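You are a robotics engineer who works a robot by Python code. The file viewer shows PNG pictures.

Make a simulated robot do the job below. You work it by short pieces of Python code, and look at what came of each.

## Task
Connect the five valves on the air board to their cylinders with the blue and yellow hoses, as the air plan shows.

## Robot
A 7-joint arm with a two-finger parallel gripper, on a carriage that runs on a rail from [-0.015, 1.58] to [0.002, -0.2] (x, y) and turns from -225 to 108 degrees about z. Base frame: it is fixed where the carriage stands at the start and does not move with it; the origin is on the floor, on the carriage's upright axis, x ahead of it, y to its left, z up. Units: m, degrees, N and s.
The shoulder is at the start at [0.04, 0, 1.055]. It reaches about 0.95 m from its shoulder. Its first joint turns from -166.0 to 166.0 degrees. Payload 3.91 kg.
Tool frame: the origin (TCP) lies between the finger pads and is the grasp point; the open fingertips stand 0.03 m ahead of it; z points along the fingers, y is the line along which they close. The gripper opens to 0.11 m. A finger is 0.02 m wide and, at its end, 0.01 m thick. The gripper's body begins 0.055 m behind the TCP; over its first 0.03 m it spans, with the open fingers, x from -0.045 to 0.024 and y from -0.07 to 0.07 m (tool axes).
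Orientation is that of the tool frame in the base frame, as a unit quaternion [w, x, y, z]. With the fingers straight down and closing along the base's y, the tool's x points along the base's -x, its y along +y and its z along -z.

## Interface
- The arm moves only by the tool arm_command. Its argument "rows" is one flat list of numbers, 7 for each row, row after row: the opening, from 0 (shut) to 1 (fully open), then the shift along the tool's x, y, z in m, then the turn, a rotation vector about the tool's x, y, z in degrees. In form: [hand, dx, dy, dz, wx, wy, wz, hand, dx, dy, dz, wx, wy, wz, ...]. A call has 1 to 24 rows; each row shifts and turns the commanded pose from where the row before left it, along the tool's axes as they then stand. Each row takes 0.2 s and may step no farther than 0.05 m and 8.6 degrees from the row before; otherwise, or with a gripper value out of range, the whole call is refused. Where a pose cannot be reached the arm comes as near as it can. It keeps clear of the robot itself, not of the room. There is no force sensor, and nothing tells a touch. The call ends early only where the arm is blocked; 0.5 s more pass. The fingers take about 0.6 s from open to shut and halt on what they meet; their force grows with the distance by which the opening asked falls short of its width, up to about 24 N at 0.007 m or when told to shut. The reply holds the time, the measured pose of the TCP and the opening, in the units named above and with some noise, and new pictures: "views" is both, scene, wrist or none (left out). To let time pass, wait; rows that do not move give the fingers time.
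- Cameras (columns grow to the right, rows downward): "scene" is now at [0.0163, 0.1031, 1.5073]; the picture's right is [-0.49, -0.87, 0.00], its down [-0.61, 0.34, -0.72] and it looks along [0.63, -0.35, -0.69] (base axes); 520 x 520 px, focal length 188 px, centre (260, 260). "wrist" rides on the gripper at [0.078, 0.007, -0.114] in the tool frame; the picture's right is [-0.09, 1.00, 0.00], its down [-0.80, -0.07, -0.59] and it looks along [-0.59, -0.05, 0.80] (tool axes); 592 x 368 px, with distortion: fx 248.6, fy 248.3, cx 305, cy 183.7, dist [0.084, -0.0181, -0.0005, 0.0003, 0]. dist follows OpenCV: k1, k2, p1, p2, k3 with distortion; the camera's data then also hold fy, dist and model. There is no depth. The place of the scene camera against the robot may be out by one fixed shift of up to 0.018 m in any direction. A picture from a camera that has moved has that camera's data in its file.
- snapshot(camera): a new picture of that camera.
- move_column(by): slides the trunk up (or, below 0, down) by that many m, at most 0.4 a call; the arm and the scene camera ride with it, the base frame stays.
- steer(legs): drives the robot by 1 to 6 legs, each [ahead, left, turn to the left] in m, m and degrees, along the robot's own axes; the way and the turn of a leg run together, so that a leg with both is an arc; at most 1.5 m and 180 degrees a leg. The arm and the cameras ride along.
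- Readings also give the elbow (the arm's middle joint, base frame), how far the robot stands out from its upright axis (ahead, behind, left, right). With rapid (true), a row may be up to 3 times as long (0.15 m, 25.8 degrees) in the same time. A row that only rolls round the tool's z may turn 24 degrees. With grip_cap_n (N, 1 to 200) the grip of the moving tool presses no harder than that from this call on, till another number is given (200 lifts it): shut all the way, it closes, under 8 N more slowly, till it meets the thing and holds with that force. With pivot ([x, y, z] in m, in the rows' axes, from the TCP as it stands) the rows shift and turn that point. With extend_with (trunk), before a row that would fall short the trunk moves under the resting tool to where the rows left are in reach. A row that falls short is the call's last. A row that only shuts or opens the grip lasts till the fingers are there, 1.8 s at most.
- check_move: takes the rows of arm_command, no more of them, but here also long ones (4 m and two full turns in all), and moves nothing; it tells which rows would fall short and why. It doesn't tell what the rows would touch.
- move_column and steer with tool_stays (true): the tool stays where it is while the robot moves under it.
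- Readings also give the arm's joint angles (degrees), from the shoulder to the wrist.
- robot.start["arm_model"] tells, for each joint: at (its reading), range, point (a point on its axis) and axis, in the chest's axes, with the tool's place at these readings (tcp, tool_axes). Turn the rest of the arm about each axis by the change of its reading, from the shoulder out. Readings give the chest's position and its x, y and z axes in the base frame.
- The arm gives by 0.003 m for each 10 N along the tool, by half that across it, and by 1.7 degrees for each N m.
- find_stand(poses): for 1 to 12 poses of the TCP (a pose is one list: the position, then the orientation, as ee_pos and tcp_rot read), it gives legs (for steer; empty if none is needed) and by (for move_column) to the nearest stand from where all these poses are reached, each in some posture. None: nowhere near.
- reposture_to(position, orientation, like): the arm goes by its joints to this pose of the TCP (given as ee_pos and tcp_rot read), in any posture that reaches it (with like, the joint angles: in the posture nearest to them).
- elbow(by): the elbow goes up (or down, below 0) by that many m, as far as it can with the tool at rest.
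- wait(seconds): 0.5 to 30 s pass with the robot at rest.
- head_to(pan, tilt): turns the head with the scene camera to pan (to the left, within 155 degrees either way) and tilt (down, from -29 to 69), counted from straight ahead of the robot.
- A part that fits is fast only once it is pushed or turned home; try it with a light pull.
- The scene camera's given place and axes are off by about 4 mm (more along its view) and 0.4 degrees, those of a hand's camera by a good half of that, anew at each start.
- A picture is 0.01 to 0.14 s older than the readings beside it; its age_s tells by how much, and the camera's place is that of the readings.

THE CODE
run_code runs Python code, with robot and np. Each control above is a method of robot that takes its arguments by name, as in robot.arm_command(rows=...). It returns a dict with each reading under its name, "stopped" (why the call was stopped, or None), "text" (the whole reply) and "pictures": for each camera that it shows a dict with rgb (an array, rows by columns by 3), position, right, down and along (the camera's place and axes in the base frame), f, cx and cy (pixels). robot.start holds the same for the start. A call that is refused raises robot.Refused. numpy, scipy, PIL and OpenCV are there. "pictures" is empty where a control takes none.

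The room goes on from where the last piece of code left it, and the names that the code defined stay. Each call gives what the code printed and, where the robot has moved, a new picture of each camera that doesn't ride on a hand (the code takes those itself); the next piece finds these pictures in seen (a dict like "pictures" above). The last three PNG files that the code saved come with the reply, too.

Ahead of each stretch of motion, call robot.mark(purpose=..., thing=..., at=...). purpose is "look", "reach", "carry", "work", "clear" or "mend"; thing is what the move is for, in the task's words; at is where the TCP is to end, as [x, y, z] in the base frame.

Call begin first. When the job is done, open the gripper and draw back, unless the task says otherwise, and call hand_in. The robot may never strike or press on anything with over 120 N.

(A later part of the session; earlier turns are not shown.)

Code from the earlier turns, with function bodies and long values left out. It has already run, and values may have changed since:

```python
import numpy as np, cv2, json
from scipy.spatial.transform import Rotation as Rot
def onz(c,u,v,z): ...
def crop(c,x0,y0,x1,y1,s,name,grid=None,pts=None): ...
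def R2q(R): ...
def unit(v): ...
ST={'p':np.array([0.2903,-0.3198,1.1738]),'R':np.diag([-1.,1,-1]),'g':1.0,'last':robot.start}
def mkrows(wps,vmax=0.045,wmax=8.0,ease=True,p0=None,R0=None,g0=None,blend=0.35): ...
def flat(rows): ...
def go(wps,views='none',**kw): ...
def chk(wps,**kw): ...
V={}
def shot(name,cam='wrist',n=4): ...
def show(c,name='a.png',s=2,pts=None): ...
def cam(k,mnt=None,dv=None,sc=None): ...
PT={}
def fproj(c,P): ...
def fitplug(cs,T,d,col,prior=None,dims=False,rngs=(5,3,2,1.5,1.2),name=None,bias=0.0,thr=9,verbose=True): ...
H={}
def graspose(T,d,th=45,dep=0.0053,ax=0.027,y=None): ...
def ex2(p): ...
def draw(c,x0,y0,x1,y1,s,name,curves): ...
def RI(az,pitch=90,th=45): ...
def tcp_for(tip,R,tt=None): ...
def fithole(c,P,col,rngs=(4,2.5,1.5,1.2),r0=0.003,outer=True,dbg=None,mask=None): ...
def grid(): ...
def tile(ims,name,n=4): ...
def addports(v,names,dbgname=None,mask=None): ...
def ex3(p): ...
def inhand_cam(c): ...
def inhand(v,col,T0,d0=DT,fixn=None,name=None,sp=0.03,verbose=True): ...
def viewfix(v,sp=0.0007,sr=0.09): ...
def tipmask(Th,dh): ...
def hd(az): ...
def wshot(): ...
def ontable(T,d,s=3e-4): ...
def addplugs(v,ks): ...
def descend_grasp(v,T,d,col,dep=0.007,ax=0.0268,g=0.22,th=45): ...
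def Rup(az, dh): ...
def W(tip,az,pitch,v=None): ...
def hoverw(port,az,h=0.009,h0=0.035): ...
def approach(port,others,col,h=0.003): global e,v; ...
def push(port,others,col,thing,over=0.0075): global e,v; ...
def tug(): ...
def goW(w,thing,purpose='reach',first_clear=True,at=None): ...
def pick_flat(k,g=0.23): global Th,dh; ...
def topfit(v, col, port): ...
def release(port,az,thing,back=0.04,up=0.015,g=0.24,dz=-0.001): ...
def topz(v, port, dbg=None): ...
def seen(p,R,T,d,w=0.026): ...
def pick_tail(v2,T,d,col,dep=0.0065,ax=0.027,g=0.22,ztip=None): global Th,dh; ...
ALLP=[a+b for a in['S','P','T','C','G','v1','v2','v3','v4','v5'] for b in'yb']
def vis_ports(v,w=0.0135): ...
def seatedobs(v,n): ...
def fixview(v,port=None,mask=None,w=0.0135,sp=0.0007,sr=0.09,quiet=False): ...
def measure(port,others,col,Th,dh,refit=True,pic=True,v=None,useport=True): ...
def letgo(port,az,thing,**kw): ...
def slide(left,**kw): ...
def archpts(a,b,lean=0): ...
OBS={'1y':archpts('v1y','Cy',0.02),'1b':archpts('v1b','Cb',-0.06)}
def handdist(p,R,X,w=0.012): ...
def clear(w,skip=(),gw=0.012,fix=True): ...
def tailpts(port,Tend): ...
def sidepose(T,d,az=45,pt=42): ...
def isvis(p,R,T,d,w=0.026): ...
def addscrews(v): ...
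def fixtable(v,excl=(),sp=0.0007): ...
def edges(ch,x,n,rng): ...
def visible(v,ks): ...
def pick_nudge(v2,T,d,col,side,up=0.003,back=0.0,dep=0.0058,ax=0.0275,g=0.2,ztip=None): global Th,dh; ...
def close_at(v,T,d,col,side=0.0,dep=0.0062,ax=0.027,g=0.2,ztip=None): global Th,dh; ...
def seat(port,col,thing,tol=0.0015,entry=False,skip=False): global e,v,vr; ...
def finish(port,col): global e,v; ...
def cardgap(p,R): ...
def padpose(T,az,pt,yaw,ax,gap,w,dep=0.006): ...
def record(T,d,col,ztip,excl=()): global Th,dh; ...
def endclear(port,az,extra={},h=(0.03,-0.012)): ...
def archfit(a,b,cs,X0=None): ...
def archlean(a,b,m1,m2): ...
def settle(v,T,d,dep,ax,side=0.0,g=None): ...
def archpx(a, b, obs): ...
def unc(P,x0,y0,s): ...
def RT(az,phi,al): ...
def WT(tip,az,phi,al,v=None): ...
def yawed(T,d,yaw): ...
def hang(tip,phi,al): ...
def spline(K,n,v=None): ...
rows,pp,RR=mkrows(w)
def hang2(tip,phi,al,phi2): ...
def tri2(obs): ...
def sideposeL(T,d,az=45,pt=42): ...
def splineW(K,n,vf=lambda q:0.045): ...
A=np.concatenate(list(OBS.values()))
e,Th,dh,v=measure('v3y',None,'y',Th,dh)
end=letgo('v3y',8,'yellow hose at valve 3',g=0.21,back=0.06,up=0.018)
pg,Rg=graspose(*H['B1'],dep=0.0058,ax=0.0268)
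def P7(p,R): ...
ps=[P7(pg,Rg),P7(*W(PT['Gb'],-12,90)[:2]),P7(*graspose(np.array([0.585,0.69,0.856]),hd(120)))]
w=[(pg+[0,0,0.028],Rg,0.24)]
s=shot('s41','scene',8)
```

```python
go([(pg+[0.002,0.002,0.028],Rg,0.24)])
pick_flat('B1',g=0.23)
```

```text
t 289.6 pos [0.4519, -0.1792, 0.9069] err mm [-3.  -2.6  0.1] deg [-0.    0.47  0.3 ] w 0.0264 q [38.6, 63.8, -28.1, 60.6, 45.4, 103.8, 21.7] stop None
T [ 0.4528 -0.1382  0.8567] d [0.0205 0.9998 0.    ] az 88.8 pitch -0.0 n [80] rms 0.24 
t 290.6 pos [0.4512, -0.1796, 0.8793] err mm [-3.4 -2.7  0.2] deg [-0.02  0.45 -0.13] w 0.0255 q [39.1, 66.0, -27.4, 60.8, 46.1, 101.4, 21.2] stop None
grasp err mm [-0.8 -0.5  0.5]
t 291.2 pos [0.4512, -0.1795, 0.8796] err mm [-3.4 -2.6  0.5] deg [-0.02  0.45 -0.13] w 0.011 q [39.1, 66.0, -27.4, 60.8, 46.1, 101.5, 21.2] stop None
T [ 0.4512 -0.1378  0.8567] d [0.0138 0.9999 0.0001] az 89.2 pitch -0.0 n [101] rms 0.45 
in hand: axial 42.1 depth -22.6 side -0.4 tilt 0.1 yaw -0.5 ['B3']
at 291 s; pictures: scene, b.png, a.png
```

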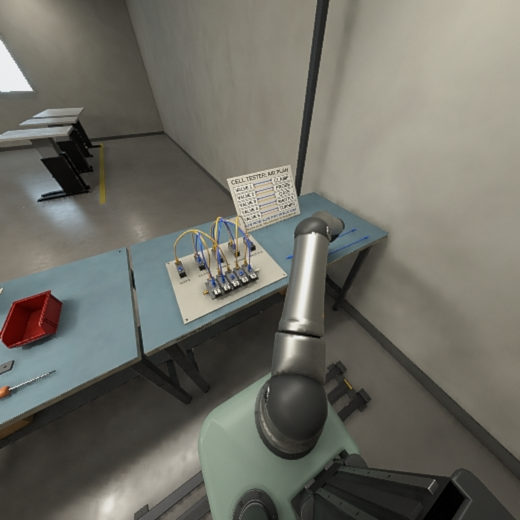

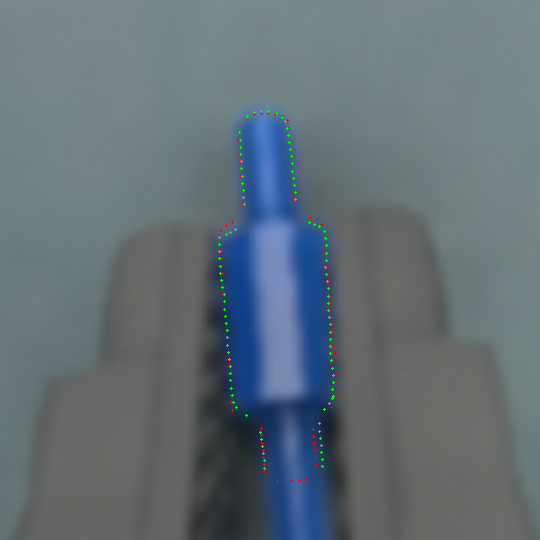

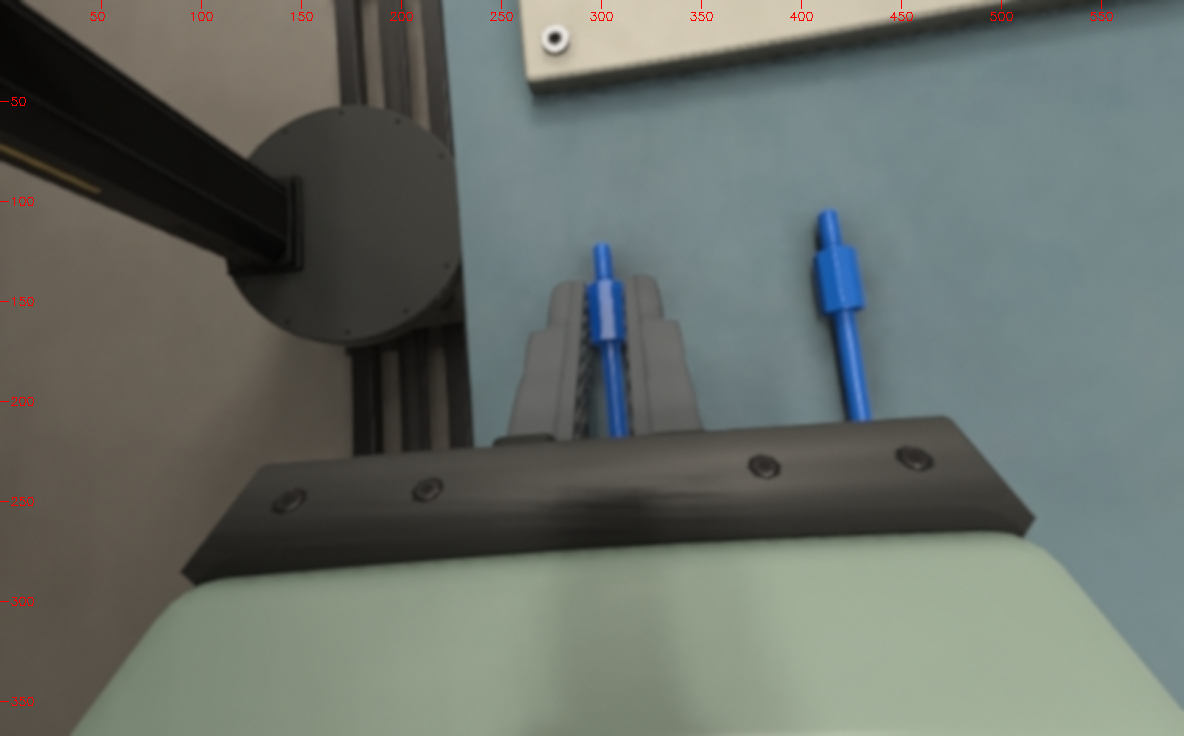

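```python
Th[1]=0.0003;dh=unit(dh*[1,0.3,1])
K=[[0.451,-0.135,0.89,-90,-90,86],[0.44,-0.10,1.06,-85,-90,62],[0.425,-0.02,1.215,-80,-92,44],[0.41,0.15,1.275,-77,-96,36],[0.412,0.35,1.275,-68,-88,33],[0.46,0.50,1.27,-40,-35,24],[0.52,0.55,1.25,-5,40,21],[0.545,0.56,1.222,22,103,31]]
Q=spline(K,28);w=[WT(K[0][:3],*K[0][3:],0.03)]+[WT(q[:3],*q[3:],0.04) for q in Q]
rows,pp,RR=mkrows(w);print(len(rows));clear(w);chk(w)
A=np.concatenate(list(OBS.values())+[np.array([PT[n] for n in ALLP])])
for q in Q[7::2]:
    psi=0.55*q[4]+0.45*q[3];X=hang2(q[:3],q[4],q[5],psi);X[:,:2]=X[0,:2]+(X[:,:2]-X[0,:2])*0.82;X[:,2]=X[0,2]+(X[:,2]-X[0,2])*1.12
    print(q.round(2),'tail',X[-1].round(2),'gap %.2f'%(np.linalg.norm(X[:,None]-A[None],axis=2).min()))
```

```text
36
{}
Traceback (most recent call last):
  File "code153", line 4, in <module>
    rows,pp,RR=mkrows(w);print(len(rows));clear(w);chk(w)
                                                   ~~~^^^
  File "code6", line 38, in chk
    r=robot.check_move(rows=flat(rows));print(len(rows),r['text']);return r
Refused: rows must be a list of 7 to 168 entries
at 291 s; pictures: none, as the robot has not moved
```

```python
def chk(wps,**kw):
    rows,pp,RR=mkrows(wps,**kw)
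    if len(rows)>24:
        idx=np.unique(np.round(np.linspace(0,len(pp)-1,24)).astype(int));p,R=ST['p'],ST['R'];out=[]
        for i in idx:
            out.append([rows[i][0]]+list(R.T@(pp[i]-p))+list(np.degrees(Rot.from_matrix(R.T@RR[i]).as_rotvec())));p,R=pp[i],RR[i]
        rows=out
    r=robot.check_move(rows=flat(rows));print(len(rows),r['text']);return r
chk(w)
A=np.concatenate(list(OBS.values())+[np.array([PT[n] for n in ALLP])])
for q in Q[7::2]:
    psi=0.55*q[4]+0.45*q[3];X=hang2(q[:3],q[4],q[5],psi);X[:,:2]=X[0,:2]+(X[:,:2]-X[0,:2])*0.82;X[:,2]=X[0,2]+(X[:,2]-X[0,2])*1.12
    print(q.round(2),'tail',X[-1].round(2),'gap %.2f'%(np.linalg.norm(X[:,None]-A[None],axis=2).min()))
```

```text
24 every row is in reach
[  0.42  -0.02   1.22 -80.   -92.    44.  ] tail [ 0.43 -0.19  0.83] gap 0.24
[  0.42   0.06   1.26 -78.59 -94.33  39.16] tail [ 0.42 -0.12  0.88] gap 0.20
[  0.41   0.15   1.27 -77.   -96.    36.  ] tail [ 0.42 -0.03  0.91] gap 0.13
[  0.41   0.25   1.27 -73.64 -93.74  34.52] tail [0.42 0.08 0.91] gap 0.08
[  0.41   0.35   1.27 -68.   -88.    33.  ] tail [0.44 0.18 0.92] gap 0.07
[  0.43   0.44   1.27 -56.19 -67.53  28.5 ] tail [0.51 0.28 0.92] gap 0.04
[  0.46   0.5    1.27 -40.   -35.    24.  ] tail [0.6  0.39 0.93] gap 0.09
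[  0.49   0.53   1.26 -22.42   1.7   21.94] tail [0.67 0.51 0.93] gap 0.18
[ 0.52  0.55  1.25 -5.   40.   21.  ] tail [0.69 0.61 0.92] gap 0.17
[ 0.54  0.56  1.24  9.44 72.93 23.94] tail [0.66 0.68 0.9 ] gap 0.10
[  0.55   0.56   1.22  22.   103.    31.  ] tail [0.61 0.72 0.87] gap 0.07
at 291 s; pictures: scene
```

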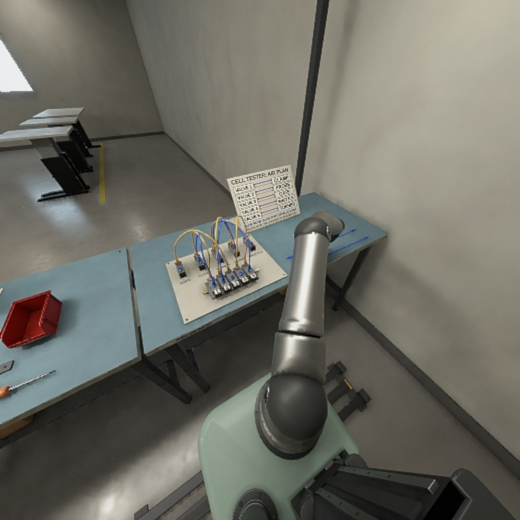

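```python
K=[[0.451,-0.135,0.89,-90,-90,86],[0.44,-0.10,1.06,-85,-90,62],[0.42,-0.025,1.22,-80,-92,44],[0.40,0.16,1.285,-78,-96,36],[0.398,0.38,1.285,-73,-91,33],[0.445,0.525,1.275,-44,-40,24],[0.515,0.555,1.255,-6,38,21],[0.545,0.558,1.222,22,103,31]]
Q=spline(K,28);w=[WT(K[0][:3],*K[0][3:],0.03)]+[WT(q[:3],*q[3:],0.04) for q in Q]
r=chk(w);assert 'every row' in r['text']
goW(w,'blue hose to the GATE blue port','carry',at=tcp_for(PT['Gb']+[0,0,0.007],RI(-12),Th))
s=shot('s42','scene',3);v=wshot();q=Q[-1]
cur=[hang2(q[:3],q[4],20,ph) for ph in(50,65,80,95)]
crop(s,0,140,240,380,4,'c.png',10);draw(cam(v),0,0,592,368,2,'a.png',cur)
```

```text
24 every row is in reach
t 299.8 pos [0.5179, 0.5677, 1.2611] err mm [-1.3 -3.2  1.1] deg [ 0.    0.2  -0.04] w 0.011 q [-39.2, 15.8, 12.9, 82.6, -50.2, 62.4, 32.3] stop None
at 301 s; pictures: scene, c.png, a.png
```

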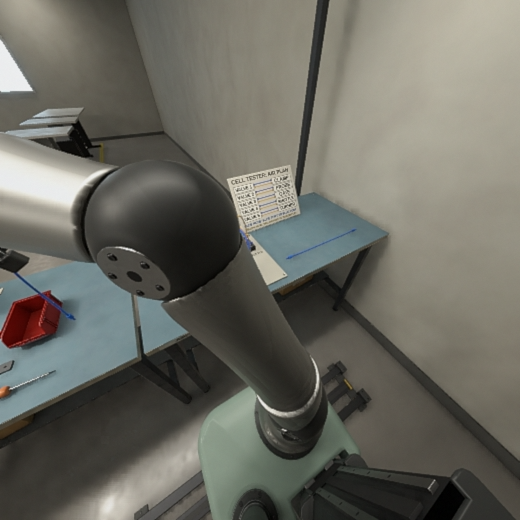

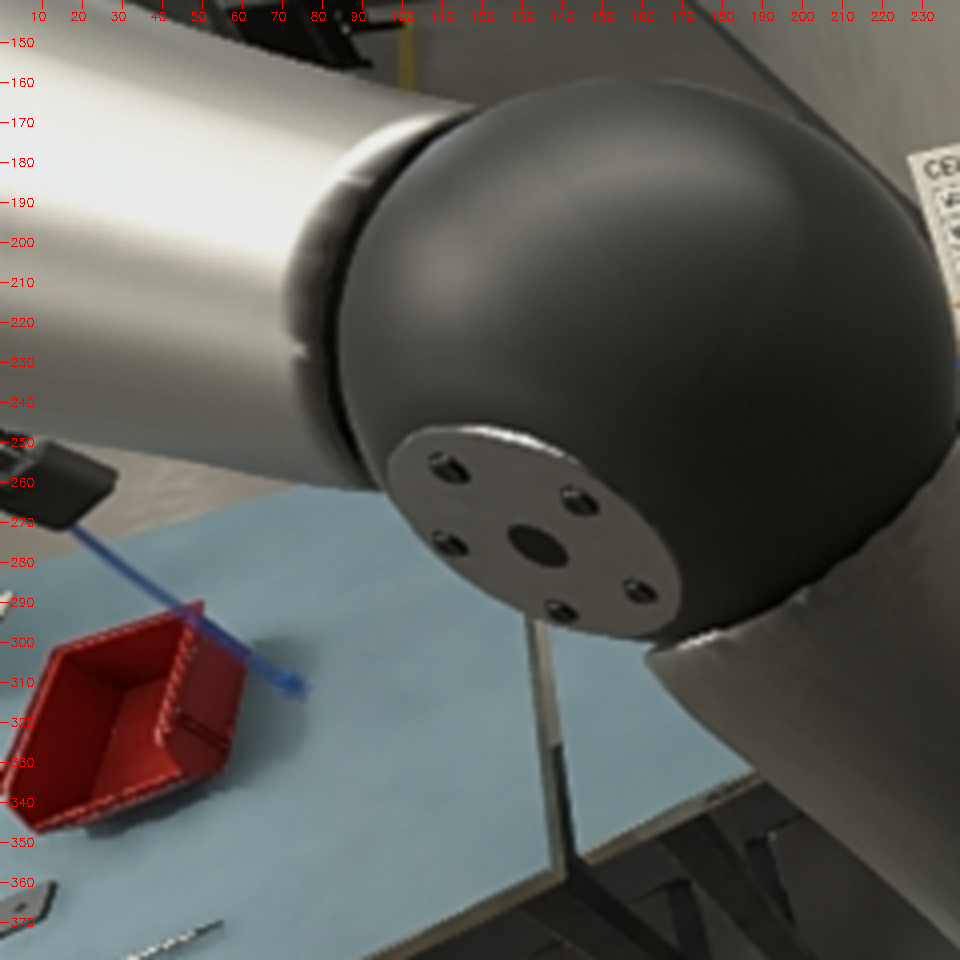

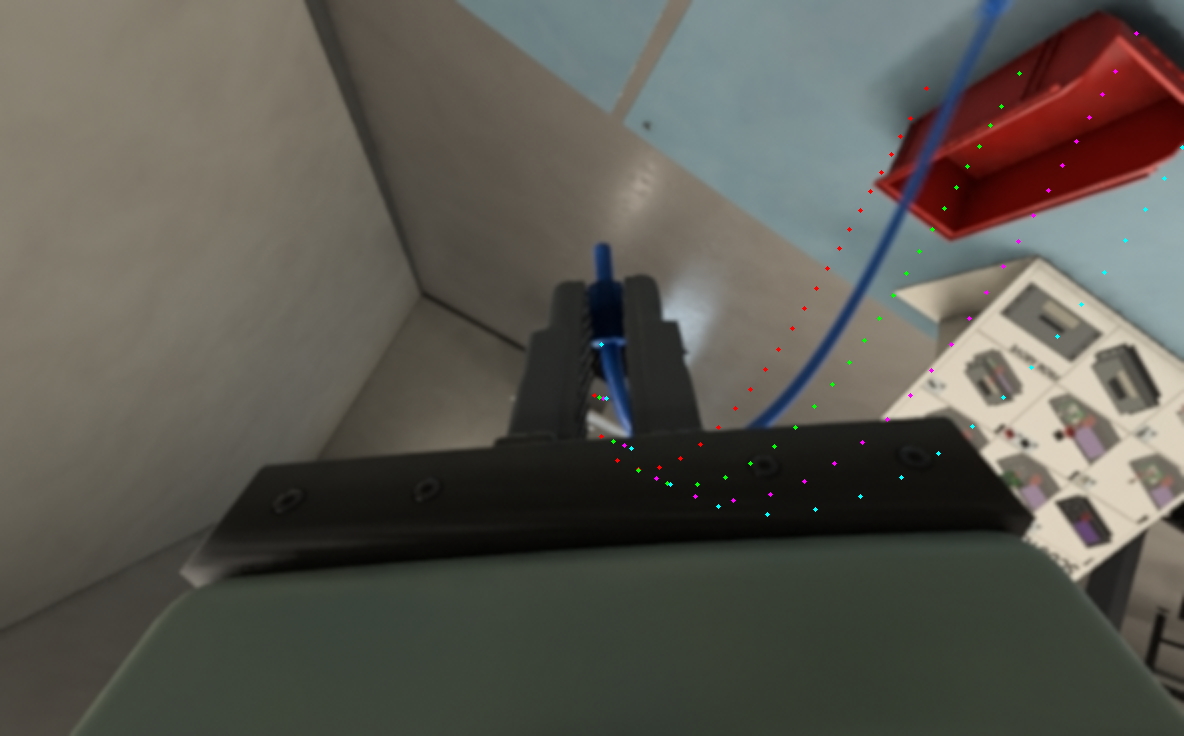

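```python
s=shot('s43','scene',2);v=wshot();crop(s,30,270,130,370,9,'c.png',10);crop(V[v],420,0,592,130,6,'a.png',10)
ims=[robot.snapshot(camera='scene')['pictures']['scene']['rgb'] for i in range(4)]
crop(np.hstack([im[280:340,40:100] for im in ims]),0,0,240,60,5,'b.png')
```

```text
at 303 s; pictures: c.png, a.png, b.png
```

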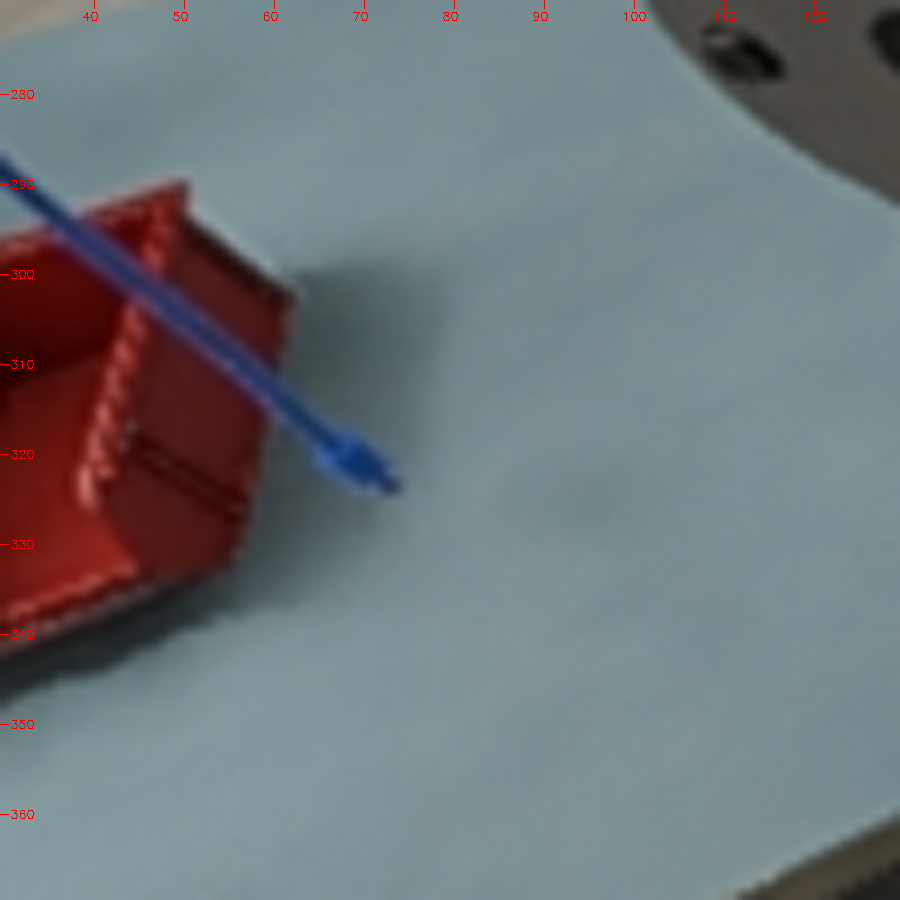

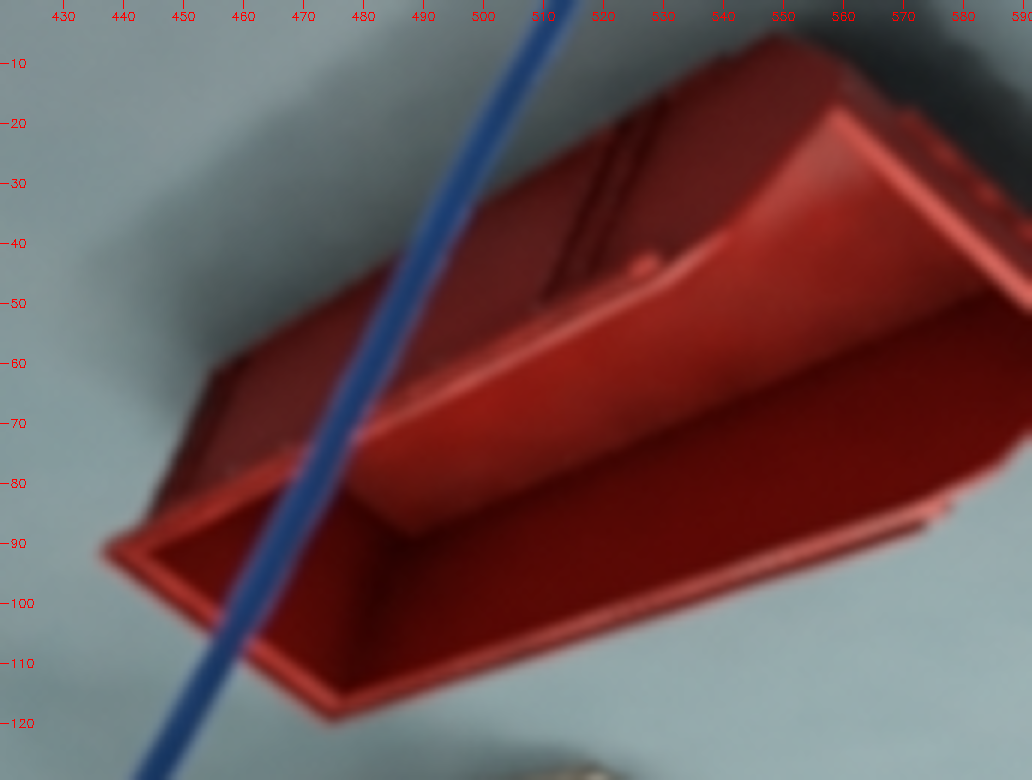

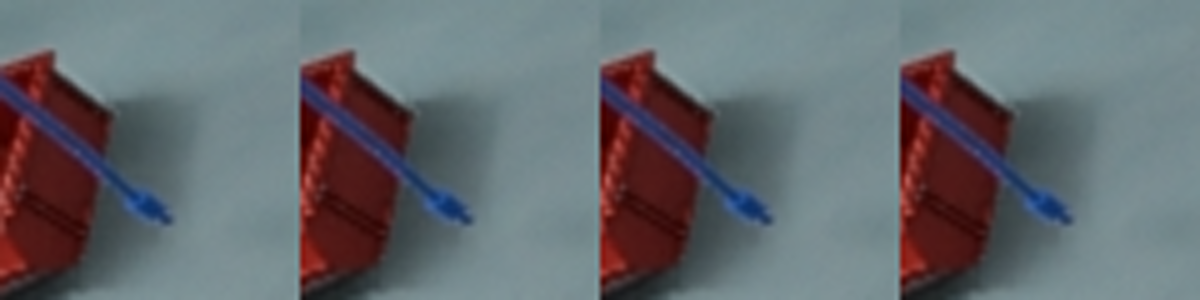

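```python
c=cam('s43');print(onz(c,94,325,0.85))
for z in(0.87,0.89,0.91): X=onz(c,73.8,323.6,z);print(X,fproj(cam(v),X+[0,0,0.06]))
print(ST['p']+ST['R']@Th)
```

```text
[0.5936 0.6702 0.85  ]
[0.6174 0.7214 0.87  ] [[501.7677  15.8743]]
[0.5981 0.7083 0.89  ] [[506.0032  10.3733]]
[0.5787 0.6951 0.91  ] [[511.0092   3.8677]]
[0.545 0.558 1.222]
at 303 s; pictures: none, as the robot has not moved
```

```python
az=-12
c=cam('s41');OBS['3y']=archpx('v3y','Gy',[(c,unc([(152,380),(160,300),(210,255),(260,240),(330,265),(400,320),(450,400)],150,190,6))])
for a_ in(-5,-12,-20): endclear('Gb',a_)
K=[list(Q[-1]),[0.544,0.588,1.20,23,103,31],[0.546,0.592,1.175,23,103,31],[0.565,0.522,1.135,20,102,28],[0.591,0.45,1.09,12,100,20],[0.628,0.387,1.028,0,98,10],[0.656,0.35,0.97,az,98,2]]
Q=spline(K,18);w=[WT(q[:3],*q[3:],0.016 if i<6 else 0.03) for i,q in enumerate(Q)]+hoverw('Gb',az,h=0.007,h0=0.028)
clear(w+hoverw('Gb',az,-0.012)[1:],skip=('Gb',));r=chk(w);assert 'every row' in r['text']
go(w)
e,Th,dh,v=measure('Gb',None,'b',Th,dh);show(V[v],'b.png')
s=shot('s44','scene',8);crop(s,20,210,260,370,5,'c.png',10)
```

```text
v3y Gy [-19.   8.   1.  -7.   1.  -0.   1.] 2.9
Gb -5 {}
Gb -12 {}
Gb -20 {}
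{'3y': '36mm tip @26/28 (end 36)', 'ports': '36mm tip @27/28 (end 36)'}
19 every row is in reach
t 307.1 pos [0.6415, 0.33, 0.9518] err mm [-5.  -6.7 -0.4] deg [0.14 0.52 0.04] w 0.011 q [-29.6, 32.6, -14.6, 109.9, -94.4, 13.7, 121.3] stop None
w156 fix mm [ 0.6 -0.6  0.3] Gb(-0.1,0.1) Ty[-0.1] Tb[0.3] Cy[0.2] Cb[-0.2]
w156 tip axial 41.44 depth -22.55 side -0.06 mm; tilt 0.1 yaw -0.8
w156 tip-port mm [-4.99 -7.87  7.08] dir [-0.01  -0.009 -1.   ] port in tool (ax,depth,side) [ 7.09 -3.31  8.7 ]
at 307 s; pictures: scene, a.png, b.png, c.png
```

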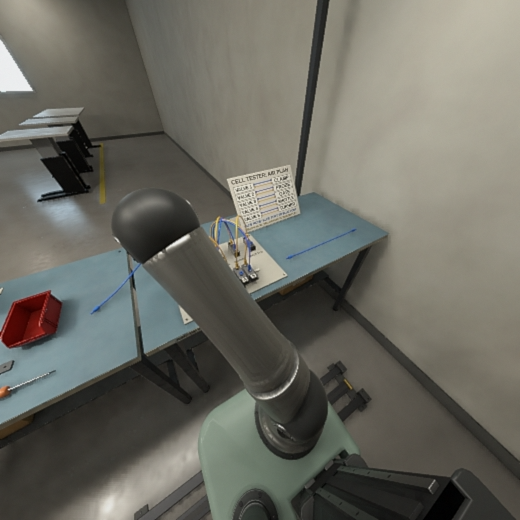

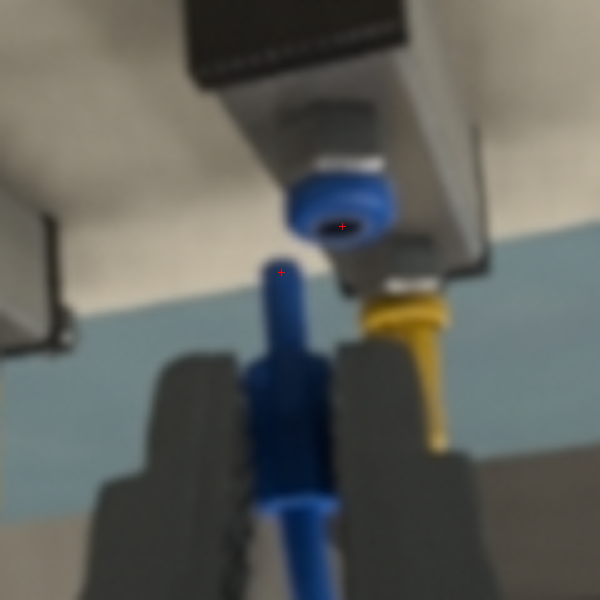

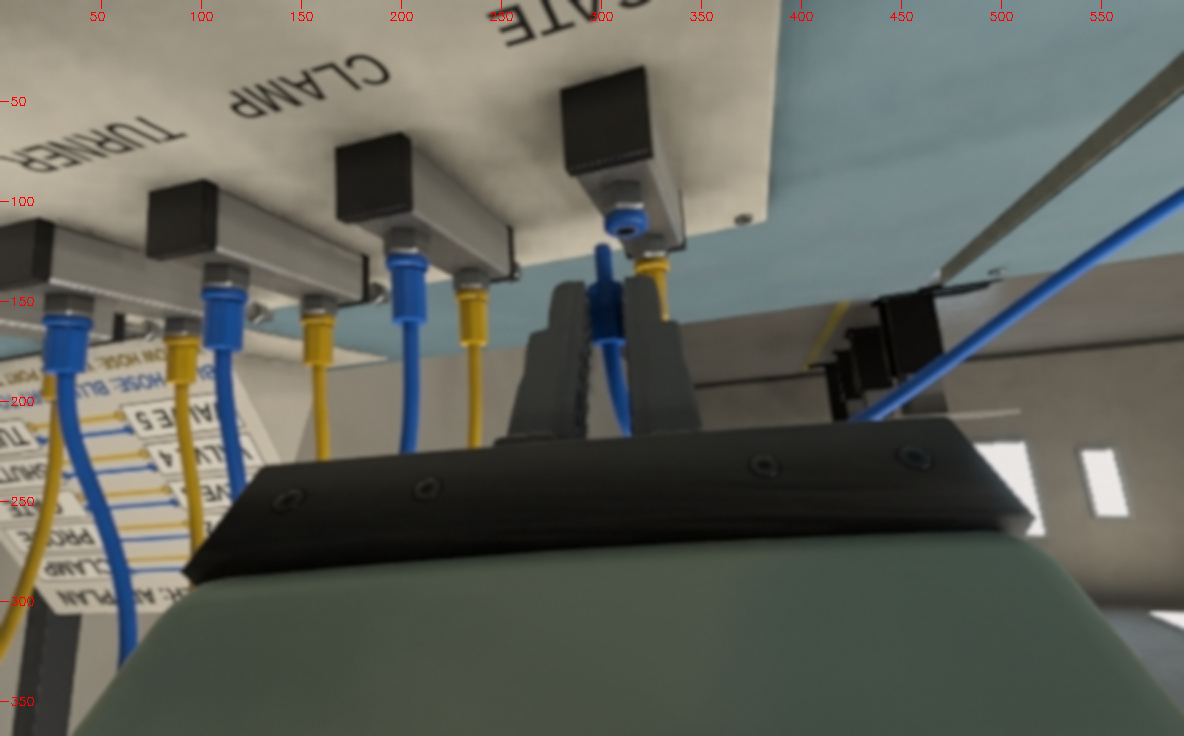

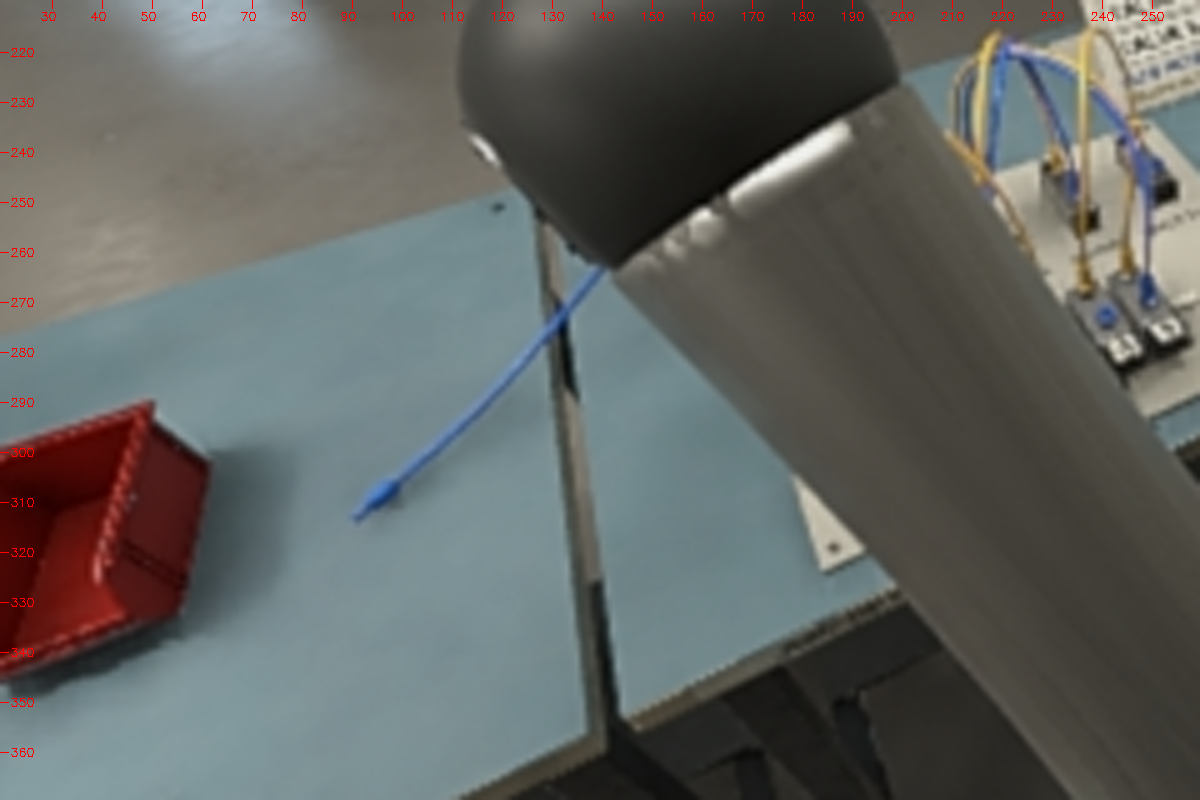

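```python
ST['p']=ST['p']+np.array([-0.003,-0.0042,0.0005])
seat('Gb','b','blue hose into the GATE blue port')
end=letgo('Gb',-12,'blue hose at GATE',back=0.03)
s=shot('s45','scene',8);c=cam('s45');crop(s,70,250,160,330,10,'b.png',10)
```

```text
t 308.0 pos [0.6482, 0.3408, 0.9477] err mm [-0.3  0.4 -0.9] deg [0.14 0.52 0.04] w 0.011 q [-29.9, 34.2, -13.9, 108.0, -91.4, 14.5, 119.1] stop None
w157 fix mm [-0.1 -0.5 -0.2] Gb(-0.0,-0.1) Ty[-0.4] Tb[0.3] Cy[0.1] Cb[-0.1]
w157 tip-port mm [1.57 3.25 2.35] dir [-0.009 -0.009 -1.   ] port in tool (ax,depth,side) [ 2.34  0.85 -3.51]
t 308.6 pos [0.6463, 0.3387, 0.9455] err mm [-0.9  0.9 -2.8] deg [0.14 0.52 0.04] w 0.011 q [-29.9, 34.0, -14.1, 108.4, -92.7, 14.3, 120.2] stop None
w158 fix mm [ 1.3 -0.3  1.1] Gb(-0.1,0.3) Ty[-0.3] Tb[0.3] Cy[0.3] Cb[-0.1]
w158 tip-port mm [0.39 1.32 2.05] dir [-0.01  -0.009 -1.   ] port in tool (ax,depth,side) [ 2.04  0.1  -1.38]
t 309.7 pos [0.6457, 0.3379, 0.9323] err mm [-1.3  1.1  5.9] deg [-0.16 -0.32 -0.05] w 0.011 q [-29.2, 35.6, -13.0, 109.1, -103.0, 15.6, 130.8] stop None
w159 fix mm [0.4 0.1 0. ]  Ty[-0.3] Tb[0.4] Cy[0.2] Cb[-0.2]
w159 tip-port mm [  0.27  -0.27 -11.94] dir [ 0.005 -0.014 -1.   ] port in tool (ax,depth,side) [-11.95   0.21   0.22]
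depth by reading 11.2, top 20.3
t 310.6 pos [0.6462, 0.3379, 0.9326] err mm [-0.8  1.1 -2.9] deg [-0.08  0.44 -0.04] w 0.011 q [-29.6, 35.4, -13.7, 108.7, -98.8, 14.8, 126.8] stop None
w160 fix mm [0.8 0.  0. ]  Ty[-0.2] Tb[0.7] Cy[0.1] Cb[-0.4]
w160 tip-port mm [ -0.32   0.2  -12.28] dir [-0.009 -0.013 -1.   ] port in tool (ax,depth,side) [-12.28  -0.29  -0.14]
after pull: moved -0.3 mm, top 19.9
t 311.1 pos [0.6446, 0.3409, 0.9345] err mm [-2.4  4.1 -0. ] deg [ 0.2   0.26 -0.17] w 0.0264 q [-29.5, 35.2, -13.4, 109.0, -100.2, 14.9, 128.4] stop None
w161 fix mm [ 0.6 -0.   0. ]  Ty[-0.2] Tb[0.6] Cb[-0.2]
top after release 20.8
at 311 s; pictures: scene, a.png, c.png, b.png
```

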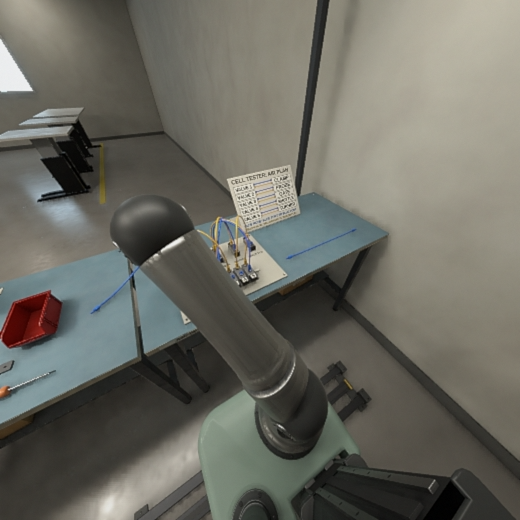

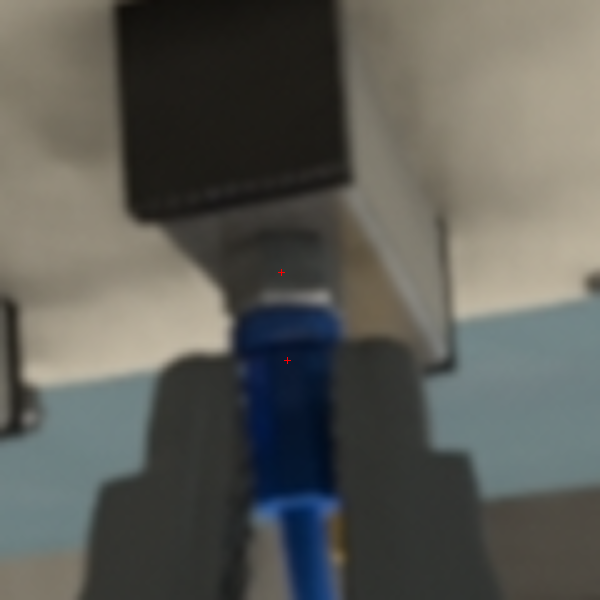

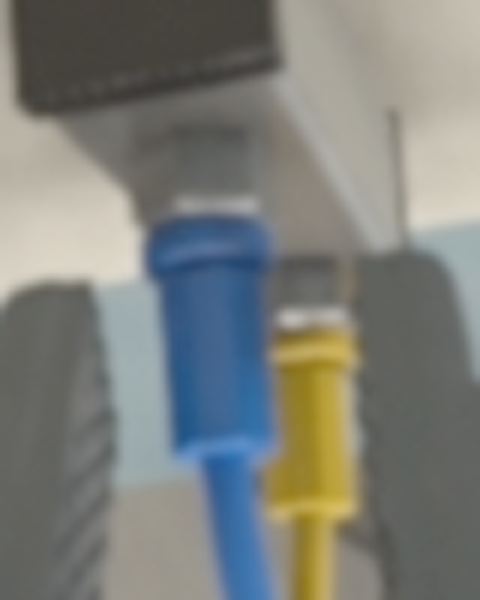

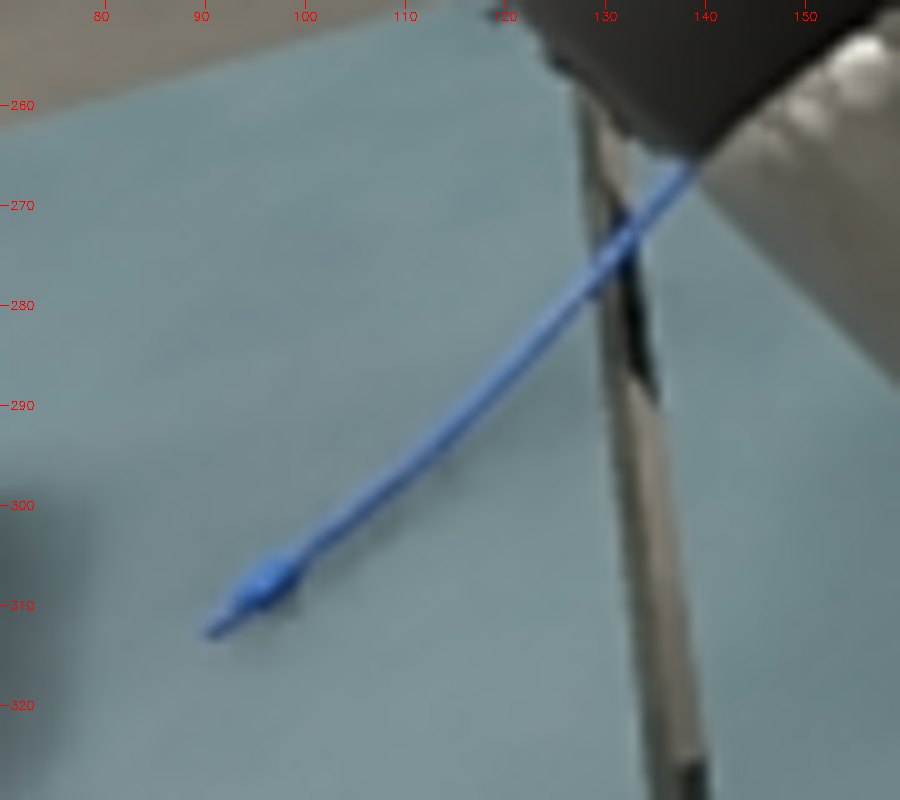

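```python
T=onz(c,89.8,312.8,0.856);print(T)
for pt in(0,8,15):
    B=onz(c,102,303.4,0.856+0.05*np.sin(np.radians(pt)));dd=T-B;print(pt,np.linalg.norm(dd).round(3),np.degrees(np.arctan2(dd[1],dd[0])).round(1))
T=T+[-0.004,0,0];d=hd(124);OBS['tail']=tailpts('Gb',T+[0.03,0,0])
ps,Rs_=sideposeL(T,d,45,42);ps=ps+[0,0,0.004];print(ps,isvis(ps,Rs_,T,d))
w=[(end,None,0.24,0.03),([0.595,0.44,0.985],RI(-17,72),0.24),(ps,Rs_,0.24)]
clear(w,gw=0.026,skip=('Gb',))
for yaw in(0,10,16):
    pg,Rg=graspose(*yawed(T,d,yaw));chk(w+[(pg+[0,0,0.03],Rg,0.22),(pg,Rg,0.22)])
```

```text
[0.6536 0.6829 0.856 ]
0 0.047 122.8
8 0.047 112.8
15 0.049 104.3
[0.6192 0.6037 0.972 ] (np.float64(1.0), 24.0, array([405., 103.]))
{'tail': '6mm tip @0/25 (end 60)'}
16 would fall short: row 11, 12, 13, 14, 15 (row 11: the arm is stretched; short by 0.014 m and 8.0 degrees; no clear posture reaches the last pose from here; it does with the tool turned by [12.0, -18.0, -21.0] degrees about the base axes; with extend_with the robot looks for a place from which the rows are in reach)
17 would fall short: row 12, 13, 14, 15, 17 (row 12: the arm is stretched; short by 0.007 m and 4.0 degrees; no clear posture reaches the last pose from here; it does with the tool turned by [25.0, -5.0, -15.0] degrees about the base axes; with extend_with the robot looks for a place from which the rows are in reach)
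18 every row is in reach
at 311 s; pictures: scene
```

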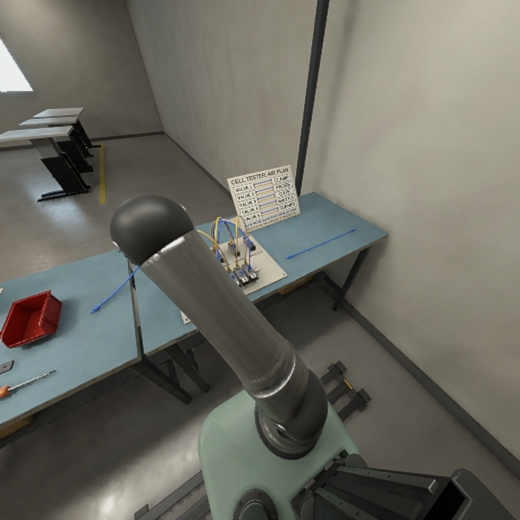

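```python
pg,Rg=graspose(*yawed(T,d,18))
ps=ps+[-0.008,0.004,0]
w=[(end,None,0.24,0.03),([0.595,0.44,0.985],RI(-17,72),0.24),(ps,Rs_,0.25)]
go(w[:1],ease=False);goW(w[1:],'blue hose, free end',at=pg)
v1=wshot();show(V[v1],'a.png',pts=fproj(cam(v1),np.array([T,T-d*0.033])))
s=shot('s46','scene',8);crop(s,60,200,280,340,5,'c.png',10)
```

```text
t 312.0 pos [0.6175, 0.3442, 0.9499] err mm [-0.1  1.1 -0.6] deg [ 0.3   0.25 -0.13] w 0.0264 q [-32.4, 31.1, -14.5, 113.7, -99.7, 15.9, 128.9] stop None
t 314.0 pos [0.6106, 0.6115, 0.9722] err mm [-0.6  3.8  0.2] deg [0.32 0.32 0.02] w 0.0269 q [-25.7, 60.5, 24.4, 43.8, -18.4, 80.3, 62.7] stop None
at 314 s; pictures: scene, a.png, c.png
```

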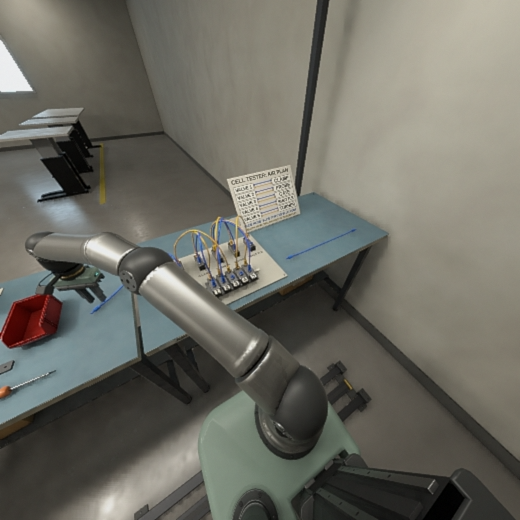

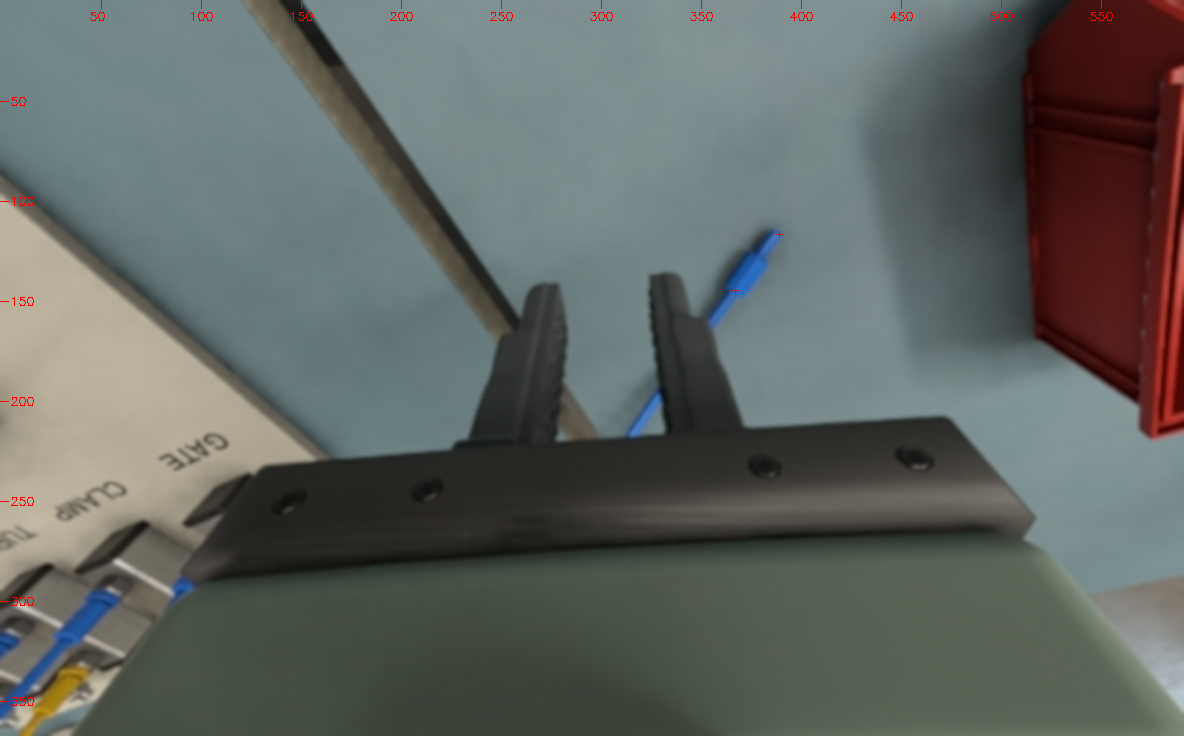

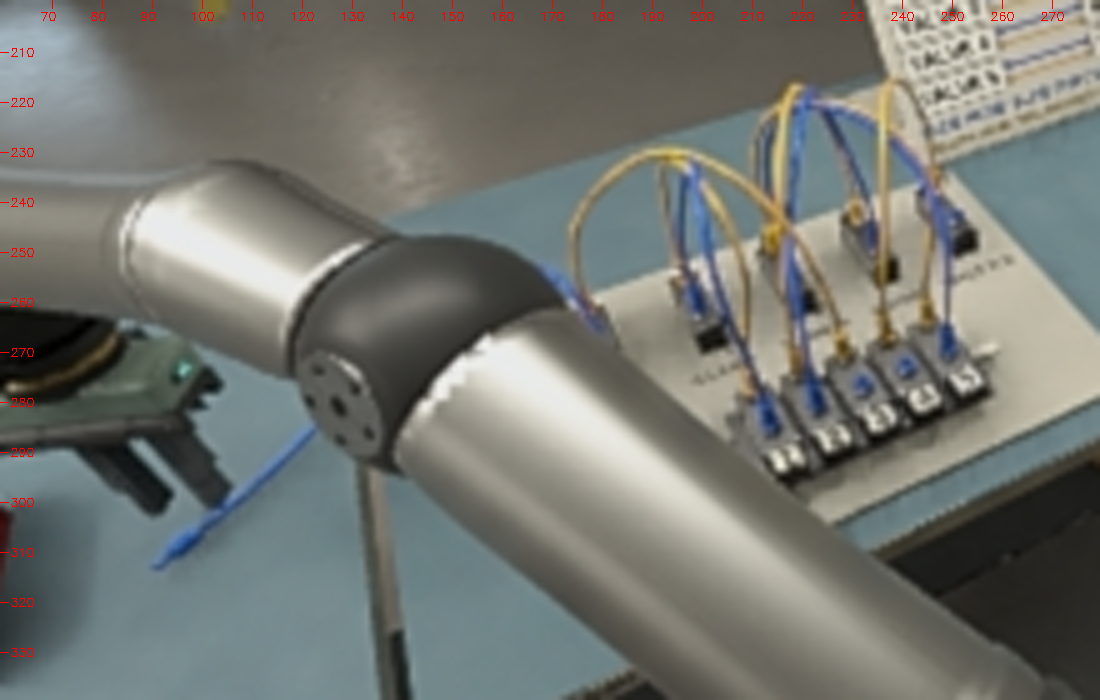

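```python
T=onz(cam(v1),387.5,115.3,0.8563);print(T)
for pt in(0,6,12):
    d0=unit(hd(124)*np.cos(np.radians(pt))-[0,0,np.sin(np.radians(pt))]);zt=max(0.8563-0.0127*np.sin(np.radians(pt)),0.8533)
    Tq,dq=fitplug([cam(v1)],T,d0,'b',lambda T_,d_:[(T_[2]-zt)/2e-5,(d_[2]-d0[2])/.002],rngs=(3,2,1.5,1.2),name='c.png' if pt==0 else None)
    if pt==0: Tf,df=Tq,dq
for yaw in(15,18,21):
    pg,Rg=graspose(*yawed(Tf,df,yaw));chk([(pg+[0,0,0.028],Rg,0.25),(pg,Rg,0.25)])
```

```text
[0.6474 0.682  0.8563]
T [0.6481 0.6825 0.8563] d [-0.5887  0.8083  0.    ] az 126.1 pitch -0.0 n [64] rms 0.12 
T [0.6487 0.6827 0.855 ] d [-0.5478  0.8301 -0.1045] az 123.4 pitch 6.0 n [64] rms 0.23 
T [0.6494 0.6827 0.8537] d [-0.4977  0.8421 -0.2078] az 120.6 pitch 12.0 n [63] rms 0.17 
10 every row is in reach
10 every row is in reach
11 every row is in reach
at 314 s; pictures: scene, c.png
```

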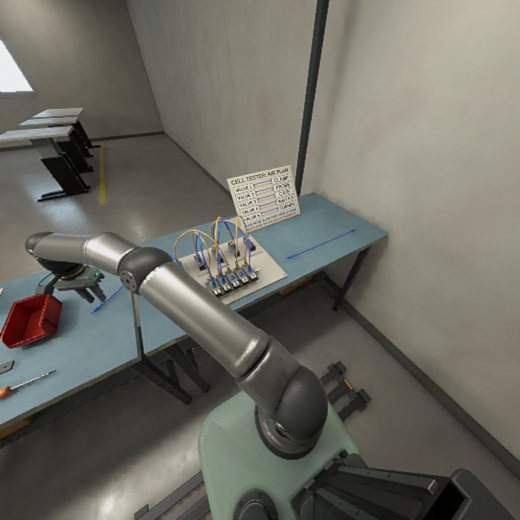

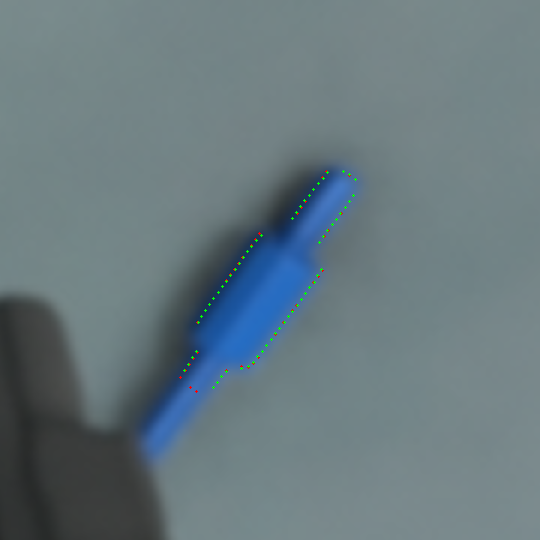

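```python
pg,Rg=graspose(*yawed(Tf,df,18));r=go([(pg+[0,0,0.028],Rg,0.25)])
v2=wshot();show(V[v2],'a.png')
T,d=fitplug([cam(v1),cam(v2)],Tf,df,'b',None,rngs=(4,3,2,1.5,1.2),name='b.png')
```

```text
t 316.4 pos [0.6666, 0.649, 0.9074] err mm [-1.1  2.1  0.5] deg [0.   0.49 0.54] w 0.0269 q [-16.7, 80.4, 37.0, 25.4, 9.2, 73.4, 91.9] stop None
T [0.6482 0.6822 0.8566] d [-0.5794  0.8147 -0.0216] az 125.4 pitch 1.2 n [64, 84] rms 0.25
at 316 s; pictures: scene, a.png, b.png
```

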